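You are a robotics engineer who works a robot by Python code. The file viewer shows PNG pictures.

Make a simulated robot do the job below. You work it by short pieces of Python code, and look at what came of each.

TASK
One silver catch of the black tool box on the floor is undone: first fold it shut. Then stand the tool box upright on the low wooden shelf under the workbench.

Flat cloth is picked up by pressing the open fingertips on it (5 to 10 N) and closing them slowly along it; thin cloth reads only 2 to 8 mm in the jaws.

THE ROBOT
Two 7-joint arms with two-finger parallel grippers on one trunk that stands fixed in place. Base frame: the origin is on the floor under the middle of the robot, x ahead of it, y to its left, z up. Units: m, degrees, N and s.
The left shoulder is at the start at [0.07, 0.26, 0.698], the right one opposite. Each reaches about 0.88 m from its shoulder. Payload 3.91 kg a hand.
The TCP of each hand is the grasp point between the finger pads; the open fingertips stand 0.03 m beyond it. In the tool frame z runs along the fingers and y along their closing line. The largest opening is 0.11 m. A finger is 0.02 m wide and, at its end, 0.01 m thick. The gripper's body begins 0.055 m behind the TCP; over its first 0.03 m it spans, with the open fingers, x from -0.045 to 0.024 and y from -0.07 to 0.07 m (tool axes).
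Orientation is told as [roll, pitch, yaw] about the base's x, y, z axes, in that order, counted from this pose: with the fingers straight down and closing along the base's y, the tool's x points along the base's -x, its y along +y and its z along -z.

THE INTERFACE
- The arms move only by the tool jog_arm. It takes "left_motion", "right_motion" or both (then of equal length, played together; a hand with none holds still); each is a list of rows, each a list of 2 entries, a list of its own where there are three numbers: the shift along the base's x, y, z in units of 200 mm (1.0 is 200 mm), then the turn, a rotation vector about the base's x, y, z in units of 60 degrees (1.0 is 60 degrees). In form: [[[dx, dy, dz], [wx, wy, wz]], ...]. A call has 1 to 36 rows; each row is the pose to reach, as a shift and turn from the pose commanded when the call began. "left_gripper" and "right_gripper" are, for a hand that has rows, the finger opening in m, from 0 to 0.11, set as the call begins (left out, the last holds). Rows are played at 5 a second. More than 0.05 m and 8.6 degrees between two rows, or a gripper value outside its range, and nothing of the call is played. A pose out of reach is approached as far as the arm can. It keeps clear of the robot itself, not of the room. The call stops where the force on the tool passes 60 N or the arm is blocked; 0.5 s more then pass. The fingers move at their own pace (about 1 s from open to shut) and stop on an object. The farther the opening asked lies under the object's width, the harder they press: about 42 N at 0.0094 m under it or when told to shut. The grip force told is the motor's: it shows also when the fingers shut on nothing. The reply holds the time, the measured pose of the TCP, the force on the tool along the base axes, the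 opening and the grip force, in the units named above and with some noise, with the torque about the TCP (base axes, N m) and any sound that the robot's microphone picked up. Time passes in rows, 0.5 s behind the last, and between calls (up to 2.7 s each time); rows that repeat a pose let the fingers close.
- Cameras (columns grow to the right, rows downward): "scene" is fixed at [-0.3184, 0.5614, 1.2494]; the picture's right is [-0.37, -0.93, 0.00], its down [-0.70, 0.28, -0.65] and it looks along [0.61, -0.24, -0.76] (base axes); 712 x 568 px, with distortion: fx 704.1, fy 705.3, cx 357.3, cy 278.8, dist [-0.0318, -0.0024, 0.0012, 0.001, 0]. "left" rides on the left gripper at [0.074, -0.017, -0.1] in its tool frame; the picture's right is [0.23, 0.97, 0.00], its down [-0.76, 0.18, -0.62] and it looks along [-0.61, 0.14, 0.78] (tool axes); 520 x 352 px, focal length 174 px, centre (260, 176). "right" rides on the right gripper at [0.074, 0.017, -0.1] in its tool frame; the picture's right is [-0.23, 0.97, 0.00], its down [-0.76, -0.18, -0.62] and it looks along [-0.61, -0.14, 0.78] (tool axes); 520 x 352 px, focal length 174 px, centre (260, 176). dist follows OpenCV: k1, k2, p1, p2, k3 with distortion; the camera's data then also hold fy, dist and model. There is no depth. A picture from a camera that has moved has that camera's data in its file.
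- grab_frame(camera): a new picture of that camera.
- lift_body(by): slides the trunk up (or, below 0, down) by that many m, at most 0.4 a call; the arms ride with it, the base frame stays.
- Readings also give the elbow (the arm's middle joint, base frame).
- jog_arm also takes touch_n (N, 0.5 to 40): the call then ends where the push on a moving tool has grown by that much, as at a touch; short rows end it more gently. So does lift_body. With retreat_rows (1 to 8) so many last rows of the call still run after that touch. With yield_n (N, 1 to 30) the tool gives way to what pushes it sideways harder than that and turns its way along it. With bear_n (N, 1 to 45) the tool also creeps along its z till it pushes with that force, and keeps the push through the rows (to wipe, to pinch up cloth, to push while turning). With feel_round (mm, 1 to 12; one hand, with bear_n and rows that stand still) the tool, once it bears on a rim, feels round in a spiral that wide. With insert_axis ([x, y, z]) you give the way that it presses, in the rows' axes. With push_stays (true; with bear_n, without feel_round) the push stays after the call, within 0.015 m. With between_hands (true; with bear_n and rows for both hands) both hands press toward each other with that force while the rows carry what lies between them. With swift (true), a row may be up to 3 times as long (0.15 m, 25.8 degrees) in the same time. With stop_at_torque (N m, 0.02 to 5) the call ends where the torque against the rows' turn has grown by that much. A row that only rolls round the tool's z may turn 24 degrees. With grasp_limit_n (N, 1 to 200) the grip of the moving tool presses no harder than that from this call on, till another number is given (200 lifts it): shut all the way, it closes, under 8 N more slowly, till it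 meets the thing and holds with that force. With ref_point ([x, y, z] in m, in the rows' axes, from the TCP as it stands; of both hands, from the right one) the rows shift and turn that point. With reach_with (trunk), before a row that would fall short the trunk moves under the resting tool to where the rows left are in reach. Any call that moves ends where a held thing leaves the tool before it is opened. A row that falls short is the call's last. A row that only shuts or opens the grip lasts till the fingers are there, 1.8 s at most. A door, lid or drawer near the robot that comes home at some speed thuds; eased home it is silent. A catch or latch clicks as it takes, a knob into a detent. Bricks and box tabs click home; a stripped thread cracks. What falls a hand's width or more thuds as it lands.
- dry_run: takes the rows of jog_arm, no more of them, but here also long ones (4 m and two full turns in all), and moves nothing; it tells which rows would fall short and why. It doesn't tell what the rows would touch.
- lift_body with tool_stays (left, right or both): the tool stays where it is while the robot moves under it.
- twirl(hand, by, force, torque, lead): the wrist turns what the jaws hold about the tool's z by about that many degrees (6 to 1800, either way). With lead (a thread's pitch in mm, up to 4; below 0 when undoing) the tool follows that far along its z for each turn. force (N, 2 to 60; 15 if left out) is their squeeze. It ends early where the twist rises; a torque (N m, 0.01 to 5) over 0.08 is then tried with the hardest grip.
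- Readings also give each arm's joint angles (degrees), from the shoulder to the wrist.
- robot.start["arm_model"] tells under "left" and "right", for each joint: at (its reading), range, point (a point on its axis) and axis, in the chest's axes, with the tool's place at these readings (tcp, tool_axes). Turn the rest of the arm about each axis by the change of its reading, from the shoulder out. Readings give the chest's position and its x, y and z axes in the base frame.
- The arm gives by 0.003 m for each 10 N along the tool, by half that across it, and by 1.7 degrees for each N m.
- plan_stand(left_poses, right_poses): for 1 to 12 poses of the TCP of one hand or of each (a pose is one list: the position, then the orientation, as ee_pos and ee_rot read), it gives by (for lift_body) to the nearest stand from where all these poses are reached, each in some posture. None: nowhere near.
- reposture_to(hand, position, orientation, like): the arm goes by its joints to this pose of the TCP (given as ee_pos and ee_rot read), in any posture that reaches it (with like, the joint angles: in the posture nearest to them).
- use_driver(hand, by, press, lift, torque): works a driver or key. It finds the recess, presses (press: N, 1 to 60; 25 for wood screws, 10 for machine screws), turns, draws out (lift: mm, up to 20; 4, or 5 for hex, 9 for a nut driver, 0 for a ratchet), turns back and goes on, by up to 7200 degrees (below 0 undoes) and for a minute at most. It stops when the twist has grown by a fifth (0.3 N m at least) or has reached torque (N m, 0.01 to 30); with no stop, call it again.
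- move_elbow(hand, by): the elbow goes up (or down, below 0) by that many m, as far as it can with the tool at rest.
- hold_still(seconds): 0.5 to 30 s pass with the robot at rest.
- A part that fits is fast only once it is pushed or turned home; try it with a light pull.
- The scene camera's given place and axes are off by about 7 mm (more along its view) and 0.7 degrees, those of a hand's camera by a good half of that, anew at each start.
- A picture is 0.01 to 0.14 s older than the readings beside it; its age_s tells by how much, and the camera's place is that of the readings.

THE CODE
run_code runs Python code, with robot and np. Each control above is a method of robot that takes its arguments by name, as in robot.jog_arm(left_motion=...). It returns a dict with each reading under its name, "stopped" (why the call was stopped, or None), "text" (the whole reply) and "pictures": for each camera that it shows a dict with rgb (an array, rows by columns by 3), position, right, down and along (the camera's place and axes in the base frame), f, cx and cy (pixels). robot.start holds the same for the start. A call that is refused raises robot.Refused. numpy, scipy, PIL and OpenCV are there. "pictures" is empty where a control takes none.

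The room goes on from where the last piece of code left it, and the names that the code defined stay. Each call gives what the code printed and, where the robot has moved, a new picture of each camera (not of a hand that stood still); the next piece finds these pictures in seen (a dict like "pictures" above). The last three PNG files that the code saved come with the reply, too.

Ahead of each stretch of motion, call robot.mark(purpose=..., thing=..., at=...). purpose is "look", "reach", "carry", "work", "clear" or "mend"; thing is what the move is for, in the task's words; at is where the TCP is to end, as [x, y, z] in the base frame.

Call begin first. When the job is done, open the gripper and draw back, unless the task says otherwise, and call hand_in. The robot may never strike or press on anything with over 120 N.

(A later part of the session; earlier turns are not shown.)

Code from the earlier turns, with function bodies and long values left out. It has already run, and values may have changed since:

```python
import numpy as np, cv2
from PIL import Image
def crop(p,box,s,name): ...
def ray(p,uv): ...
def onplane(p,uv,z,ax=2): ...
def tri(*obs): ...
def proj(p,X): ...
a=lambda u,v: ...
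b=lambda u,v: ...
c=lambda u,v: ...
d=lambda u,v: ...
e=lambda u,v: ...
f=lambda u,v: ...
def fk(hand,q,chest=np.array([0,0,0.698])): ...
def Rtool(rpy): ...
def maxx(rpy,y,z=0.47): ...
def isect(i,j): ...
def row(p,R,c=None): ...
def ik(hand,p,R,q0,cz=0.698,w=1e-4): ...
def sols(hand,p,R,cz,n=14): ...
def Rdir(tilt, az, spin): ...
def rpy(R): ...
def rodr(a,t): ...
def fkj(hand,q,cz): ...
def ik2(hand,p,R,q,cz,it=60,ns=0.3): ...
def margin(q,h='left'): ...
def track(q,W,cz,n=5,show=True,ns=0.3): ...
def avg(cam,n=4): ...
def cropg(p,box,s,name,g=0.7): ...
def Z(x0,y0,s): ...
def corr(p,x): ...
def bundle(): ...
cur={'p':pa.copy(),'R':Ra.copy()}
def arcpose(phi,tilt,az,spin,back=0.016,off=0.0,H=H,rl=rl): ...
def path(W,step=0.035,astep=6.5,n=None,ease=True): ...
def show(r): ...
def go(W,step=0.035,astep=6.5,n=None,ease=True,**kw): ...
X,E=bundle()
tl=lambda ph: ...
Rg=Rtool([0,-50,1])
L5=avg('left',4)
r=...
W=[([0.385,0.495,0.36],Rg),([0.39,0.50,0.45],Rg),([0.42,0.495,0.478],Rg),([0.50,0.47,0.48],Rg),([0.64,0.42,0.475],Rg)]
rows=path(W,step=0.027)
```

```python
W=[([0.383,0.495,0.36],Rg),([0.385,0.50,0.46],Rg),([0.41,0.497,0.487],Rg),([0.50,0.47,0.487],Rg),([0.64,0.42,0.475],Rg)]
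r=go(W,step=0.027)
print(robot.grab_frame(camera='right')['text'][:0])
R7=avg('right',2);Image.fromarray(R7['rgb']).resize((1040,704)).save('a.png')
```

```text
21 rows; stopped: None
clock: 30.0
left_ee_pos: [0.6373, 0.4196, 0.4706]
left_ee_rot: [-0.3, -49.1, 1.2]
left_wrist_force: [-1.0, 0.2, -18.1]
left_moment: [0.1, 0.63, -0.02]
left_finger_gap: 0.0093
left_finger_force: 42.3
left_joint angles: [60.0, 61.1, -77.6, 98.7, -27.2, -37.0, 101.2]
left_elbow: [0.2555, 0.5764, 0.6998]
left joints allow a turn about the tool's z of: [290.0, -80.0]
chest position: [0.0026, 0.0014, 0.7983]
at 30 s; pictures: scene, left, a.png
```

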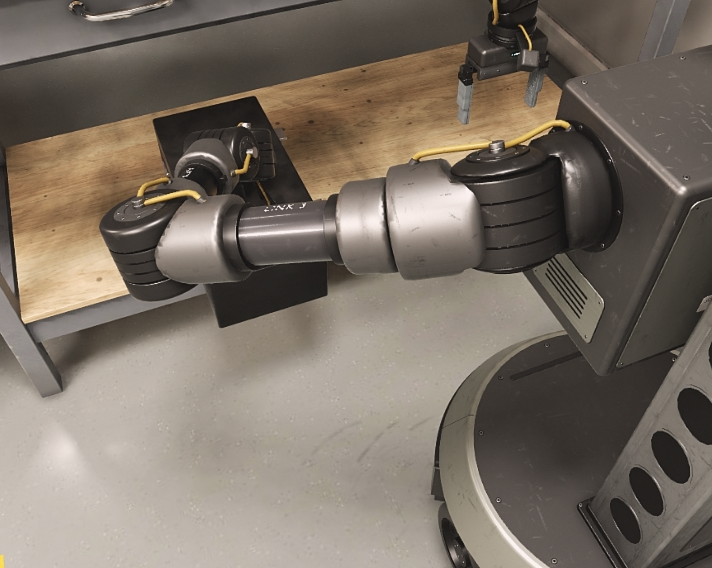

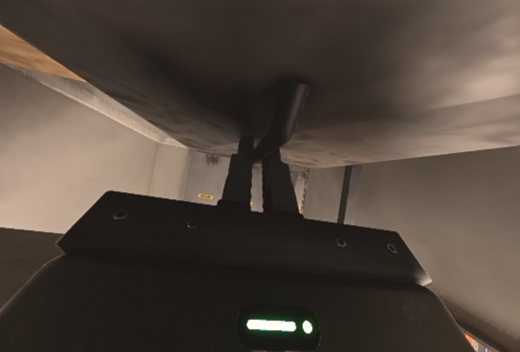

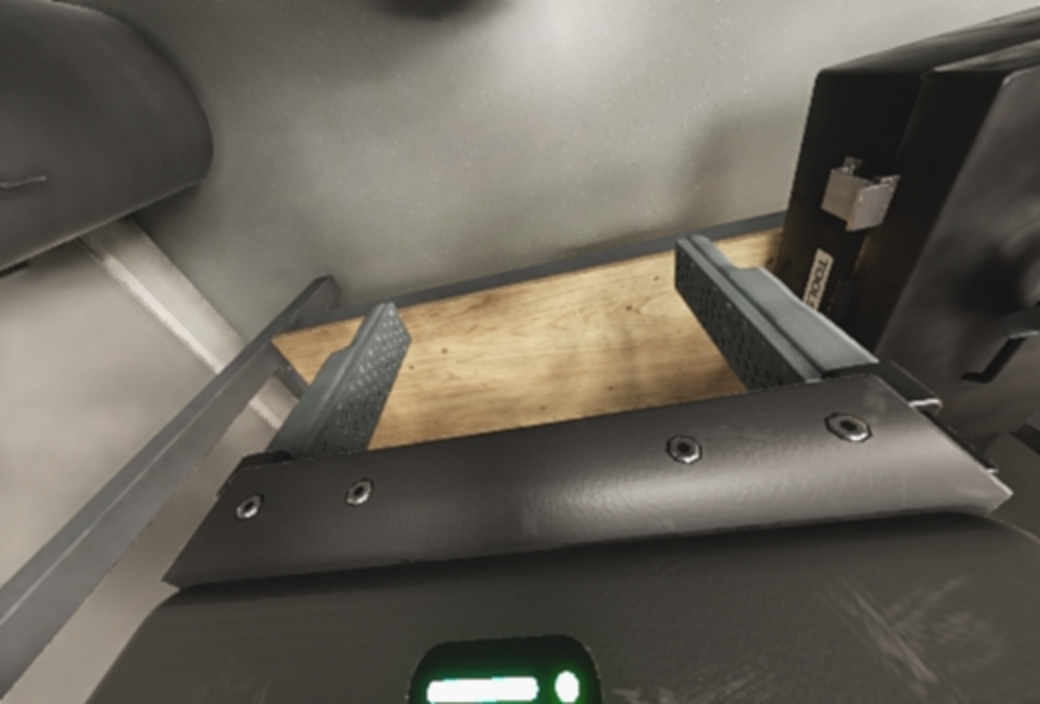

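```python
g=robot.grab_frame(camera='left');print(g['text'][:400])
L7=avg('left',3);S7=avg('scene',3)
C5,C7,CS,CR=corr(L5,E['l']),corr(L7,E['l']),corr(S7,E['s']),corr(R7,E['r'])
for y in (-0.3,-0.455,-0.5):print(y,onplane(C5,(5,267),y,1),onplane(C5,(33,269.5),y,1),onplane(C7,(3,228),y,1),onplane(C7,(55,234),y,1))
print('left side',onplane(C7,(440,295),0.855,1),onplane(C7,(495,345),0.855,1))
print('near r bottom',tri((CS,(327,294)),(CR,(410,35))))
print('lid far',onplane(CS,(153,119),0.849,0),onplane(CS,(255,96),0.853,0),'near l bottom',onplane(CS,(220,328),0.456,0))
q0=np.array(r['left_joint angles'])
for cz in (0.798,0.7,0.62,0.56):
    q=q0
    for c_ in np.linspace(0.798,cz,6): q,er=ik2('left',cur['p'],Rg,q,c_,15,0.03)
    print(cz,np.round(q));track(q,[([0.74,0.39,0.47],Rg),([0.84,0.37,0.467],Rg)],cz,ns=0.03)
cropg(S7,(80,70,350,340),4,'a.png',0.6);cropg(L7,(0,0,520,352),3,'b.png',0.6)
```

```text
taken
-0.3 [ 1.092  -0.3     0.6988] [ 1.197  -0.3     0.7628] [ 1.2308 -0.3     0.7647] [ 1.4221 -0.3     0.843 ]
-0.455 [ 1.2538 -0.455   0.7943] [ 1.38   -0.455   0.8712] [ 1.3884 -0.455   0.8272] [ 1.622  -0.455   0.9228]
-0.5 [ 1.3008 -0.5     0.822 ] [ 1.4331 -0.5     0.9027] [ 1.4342 -0.5     0.8454] [ 1.68  -0.5    0.946]
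left side [0.8085 0.855  0.6398] [0.7322 0.855  0.6688]
near r bottom (array([0.4566, 0.3181, 0.2682]), [0.0009, 0.0009])
lid far [0.849  0.525  0.4437] [0.853  0.3218 0.4403] near l bottom [0.456  0.5192 0.2654]
0.798 [ 60.  61. -78.  99. -26. -37. 100.]
[0.74 0.39 0.47] [ 65  46 -77  76 -28 -31  96] err 0.0 m 48 elbow [0.33 0.51 0.68] j5 [0.55 0.43 0.64]
[0.84  0.37  0.467] [ 71  25 -79  36 -26 -14  86] err 0.0 m 33 elbow [0.41 0.4  0.69] j5 [0.64 0.39 0.64]
0.7 [ 71.  63. -73. 105. -47. -36. 113.]
[0.74 0.39 0.47] [ 75  48 -74  82 -44 -32 104] err 0.0 m 37 elbow [0.34 0.52 0.64] j5 [0.55 0.43 0.64]
[0.84  0.37  0.467] [ 80  30 -77  47 -38 -20  91] err 0.0 m 41 elbow [0.41 0.43 0.65] j5 [0.64 0.39 0.64]
0.62 [ 82.  62. -70. 106. -62. -32. 121.]
[0.74 0.39 0.47] [ 85  48 -74  83 -55 -30 111] err 0.0 m 22 elbow [0.34 0.52 0.6 ] j5 [0.55 0.42 0.65]
[0.84  0.37  0.467] [ 88  31 -78  48 -47 -20  96] err 0.0 m 30 elbow [0.41 0.43 0.61] j5 [0.64 0.39 0.64]
0.56 [ 91.  61. -69. 104. -72. -28. 126.]
[0.74 0.39 0.47] [ 93  47 -77  81 -62 -26 114] err 0.0 m 14 elbow [0.35 0.52 0.58] j5 [0.55 0.42 0.65]
[0.84  0.37  0.467] [ 95  30 -82  46 -52 -16  99] err 0.0 m 24 elbow [0.41 0.42 0.6 ] j5 [0.64 0.39 0.64]
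at 30 s; pictures: a.png, b.png
```

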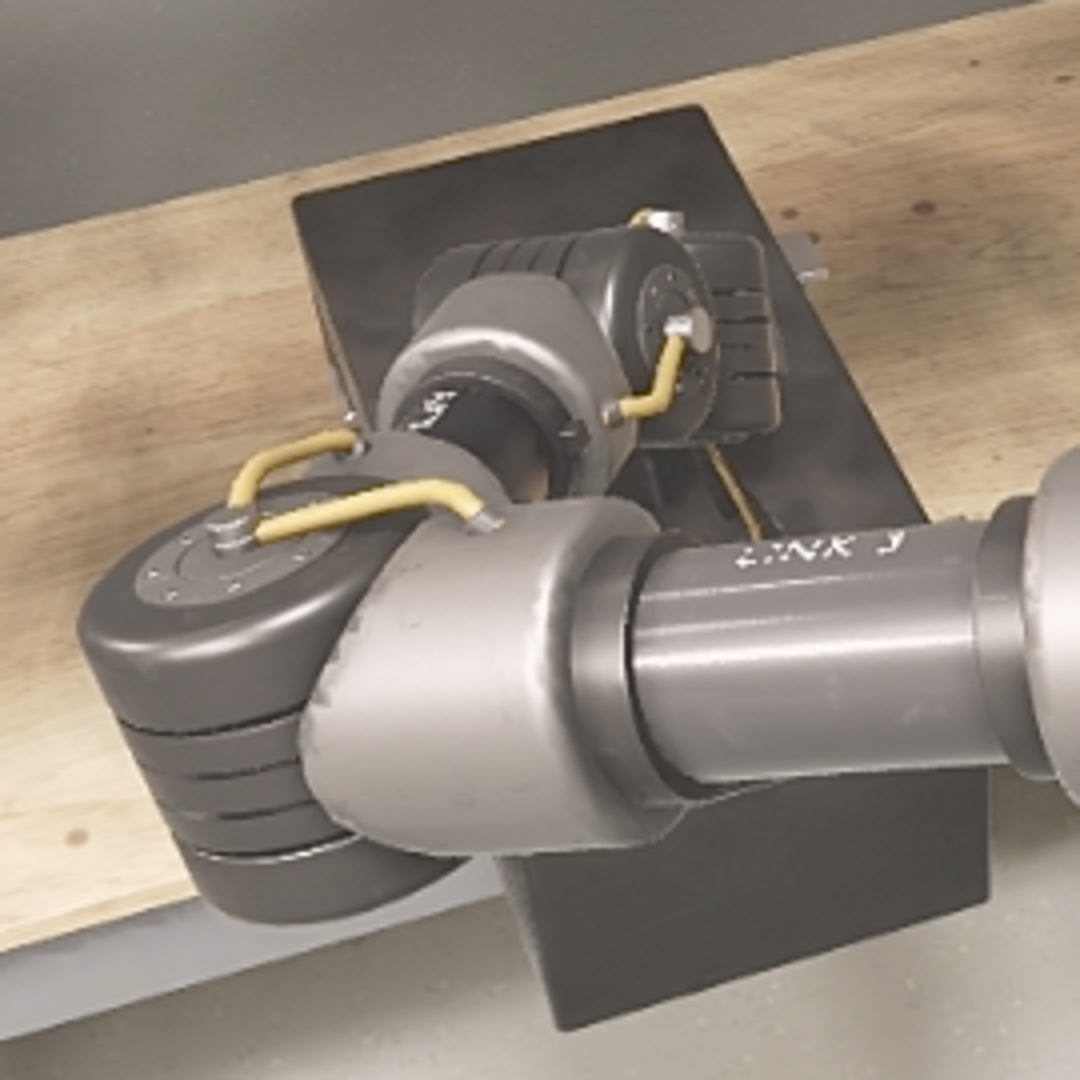

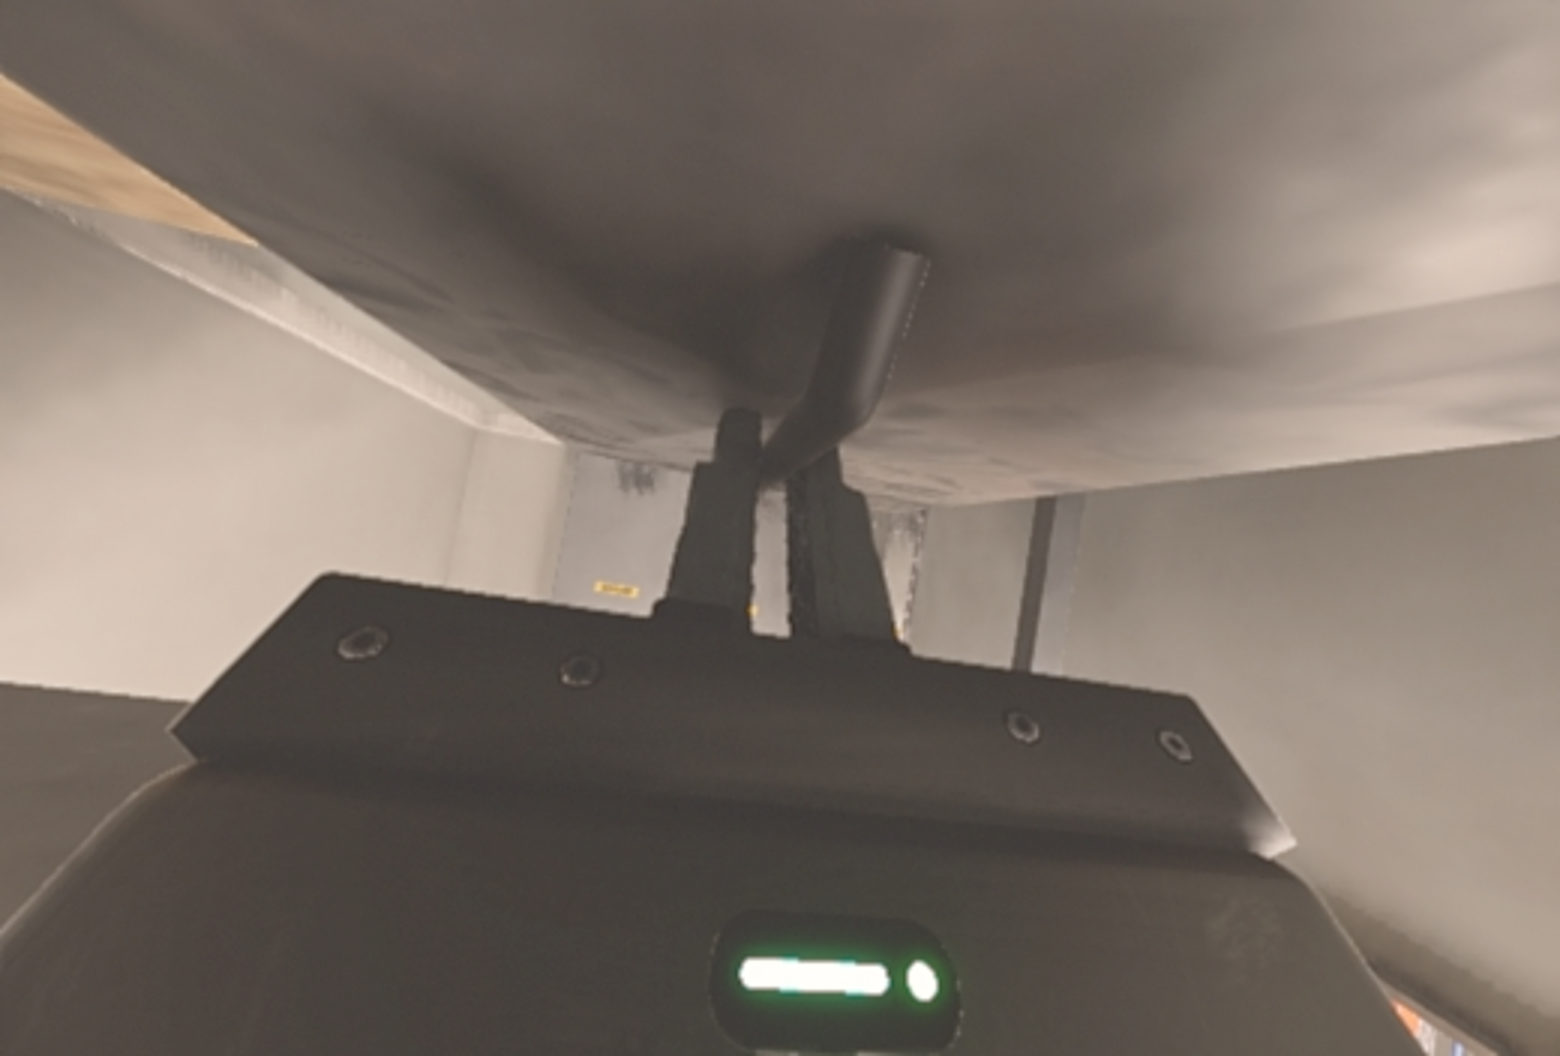

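```python
robot.mark(purpose='carry',thing='black tool box',at=[0.838,0.365,0.451])
Rp=Rtool([0,-50.5,0])
r=go([([0.75,0.387,0.474],Rp),([0.838,0.365,0.467],Rp)],step=0.02)
if r and r['stopped'] is None:
    print(fkj('left',np.array(r['left_joint angles']),r['chest position'][2])[2][3:6])
    r=go([([0.838,0.365,0.447],Rtool([0,-50.2,0]))],n=7,ease=False,touch_n=13)
```

```text
12 rows; stopped: None
clock: 33.7
left_ee_pos: [0.8365, 0.3647, 0.4664]
left_ee_rot: [-0.1, -50.4, 0.1]
left_wrist_force: [0.6, -0.4, -17.1]
left_moment: [0.03, 0.27, 0.0]
left_finger_gap: 0.0093
left_finger_force: 42.3
left_joint angles: [71.1, 27.1, -79.2, 40.0, -26.0, -15.4, 86.8]
left_elbow: [0.4046, 0.4034, 0.6891]
left joints allow a turn about the tool's z of: [310.0, -320.0]
chest position: [0.0029, 0.0009, 0.7978]
[[0.4036 0.4054 0.6898]
 [0.6308 0.3858 0.6369]
 [0.6894 0.3653 0.5904]]
7 rows; stopped: None
clock: 35.6
left_ee_pos: [0.8371, 0.3655, 0.4533]
left_ee_rot: [-0.2, -50.4, 0.2]
left_wrist_force: [-0.1, 1.2, -4.8]
left_moment: [0.12, 0.51, -0.04]
left_finger_gap: 0.0093
left_finger_force: 42.1
left_joint angles: [70.0, 25.3, -79.2, 36.1, -24.6, -13.4, 85.4]
left_elbow: [0.4045, 0.3949, 0.6811]
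left joints allow a turn about the tool's z of: [310.0, -320.0]
chest position: [0.0003, -0.0003, 0.7988]
at 36 s; pictures: scene, left
```

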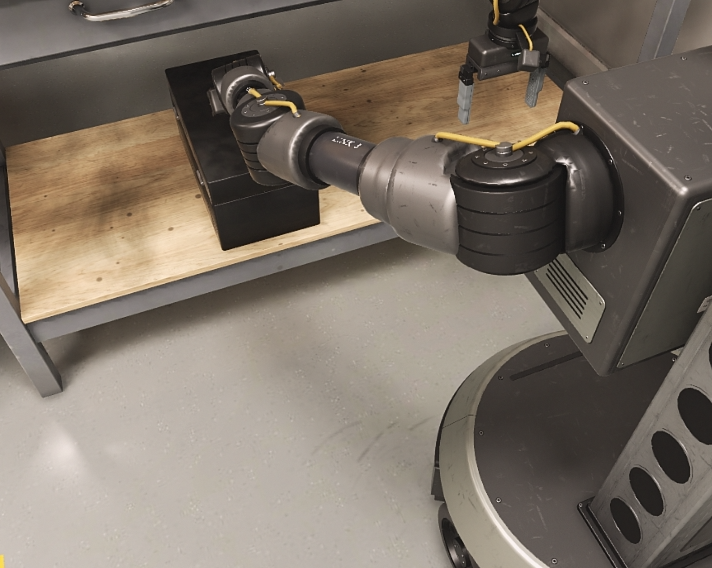

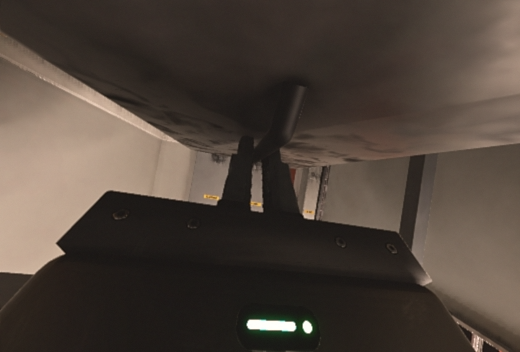

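```python
pf=[0.55,0.41,0.50]
robot.mark(purpose='clear',thing='black tool box',at=pf)
Rq=cur['R']
r=go([(cur['p']+[0,0,0.005],Rq)],n=2,left_gripper=0.05)
if r and r['left_finger_gap']>0.025:
    r=go([([0.815,0.366,0.47],Rq),([0.72,0.372,0.48],Rq),(pf,Rq)],step=0.032)
S8=avg('scene',5);L8=avg('left',3);R8=avg('right',4)
cropg(S8,(140,30,360,270),5,'a.png',0.6);cropg(R8,(300,80,520,260),6,'b.png',0.6)
```

```text
2 rows; stopped: None
clock: 37.2
left_ee_pos: [0.8364, 0.3661, 0.452]
left_ee_rot: [-0.2, -50.4, 0.2]
left_wrist_force: [-1.1, -0.1, -0.2]
left_moment: [0.01, 0.01, 0.0]
left_finger_gap: 0.0495
left_finger_force: 0.0
left_joint angles: [69.8, 25.4, -79.0, 36.0, -24.5, -13.4, 85.3]
left_elbow: [0.4045, 0.3933, 0.68]
left joints allow a turn about the tool's z of: [310.0, -320.0]
chest position: [0.0007, 0.0, 0.7976]
11 rows; stopped: None
clock: 39.9
left_ee_pos: [0.5499, 0.4106, 0.5006]
left_ee_rot: [-0.2, -50.4, 0.2]
left_wrist_force: [-0.4, -0.7, 0.0]
left_moment: [0.02, -0.01, 0.04]
left_finger_gap: 0.0495
left_finger_force: 0.0
left_joint angles: [58.1, 71.9, -78.7, 119.1, -26.5, -44.8, 105.7]
left_elbow: [0.1975, 0.6104, 0.7236]
left joints allow a turn about the tool's z of: [280.0, -60.0]
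chest position: [0.0008, 0.0001, 0.7974]
at 40 s; pictures: scene, left, a.png, b.png
```

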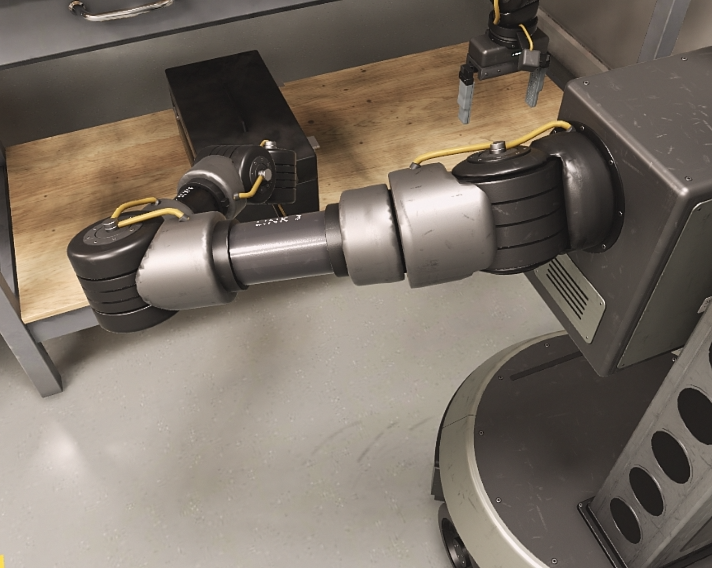

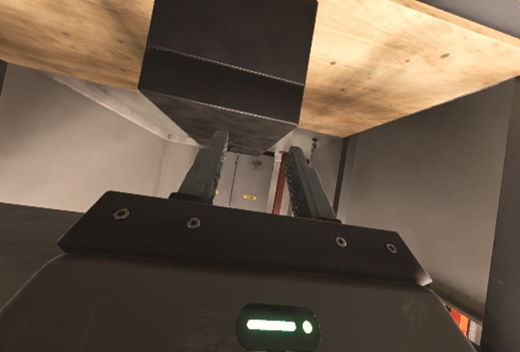

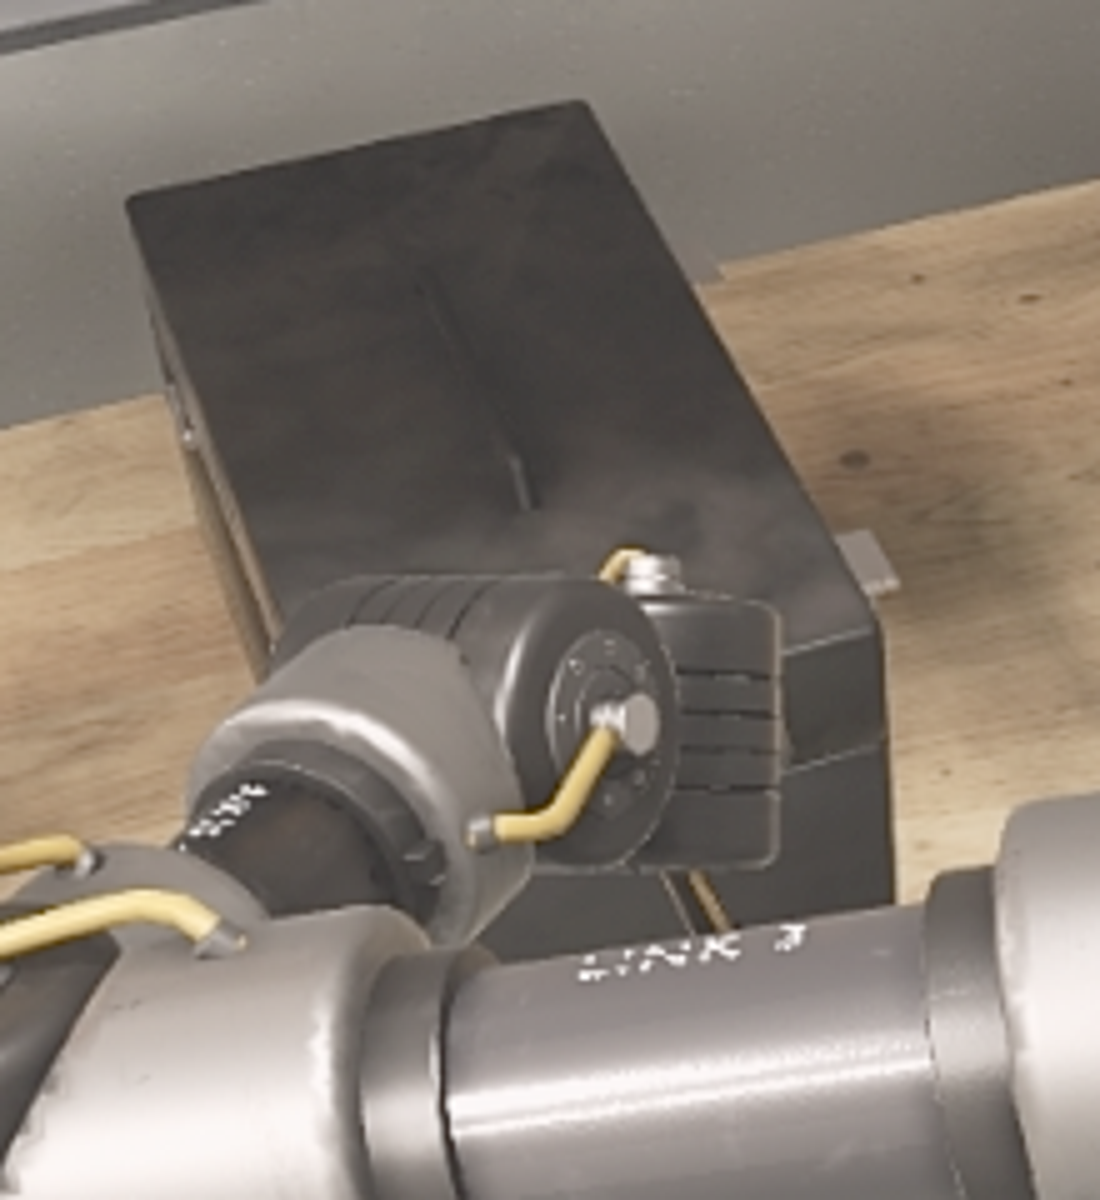

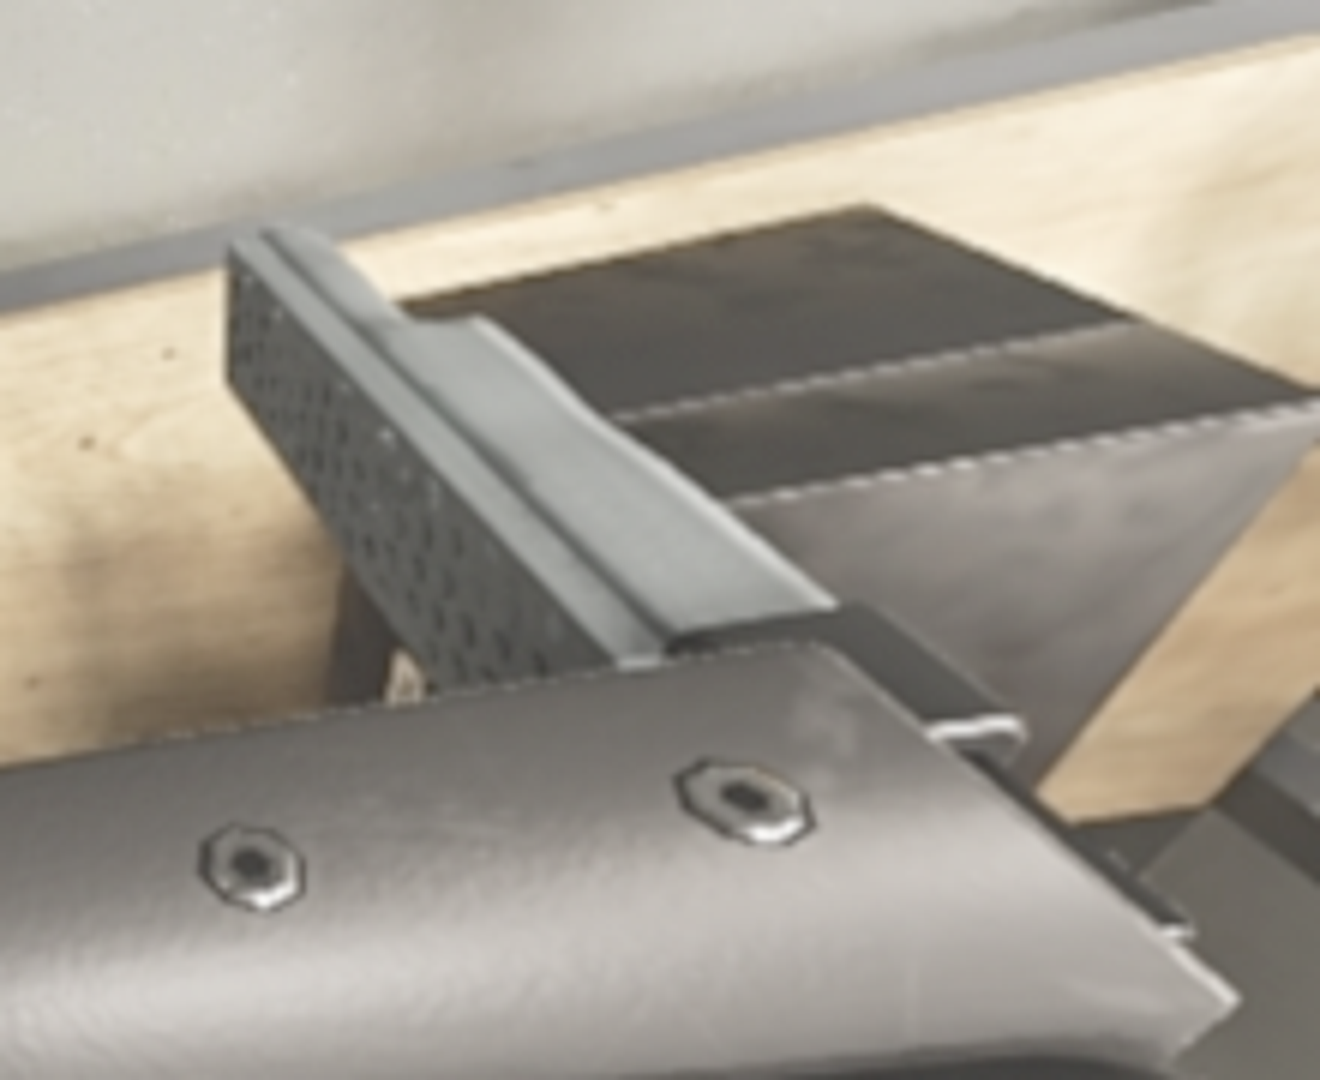

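```python
CS=corr(S8,E['s']);s8=Z(140,30,5)
print([onplane(CS,s8(*uv),0.2445+0.179) for uv in ((125,197),(585,97),(880,622))])
print('lips',[onplane(CS,s8(*uv),0.2445+0.1415) for uv in ((902,580),(725,274))])
```

```text
[array([1.0451, 0.4688, 0.4235]), array([1.047 , 0.2652, 0.4235]), array([0.6585, 0.2631, 0.4235])]
lips [array([0.7238, 0.2331, 0.386 ]), array([0.9492, 0.2347, 0.386 ])]
at 40 s; pictures: none, as the robot has not moved
```

Request:
hand_in()

```text
Handed in.
```

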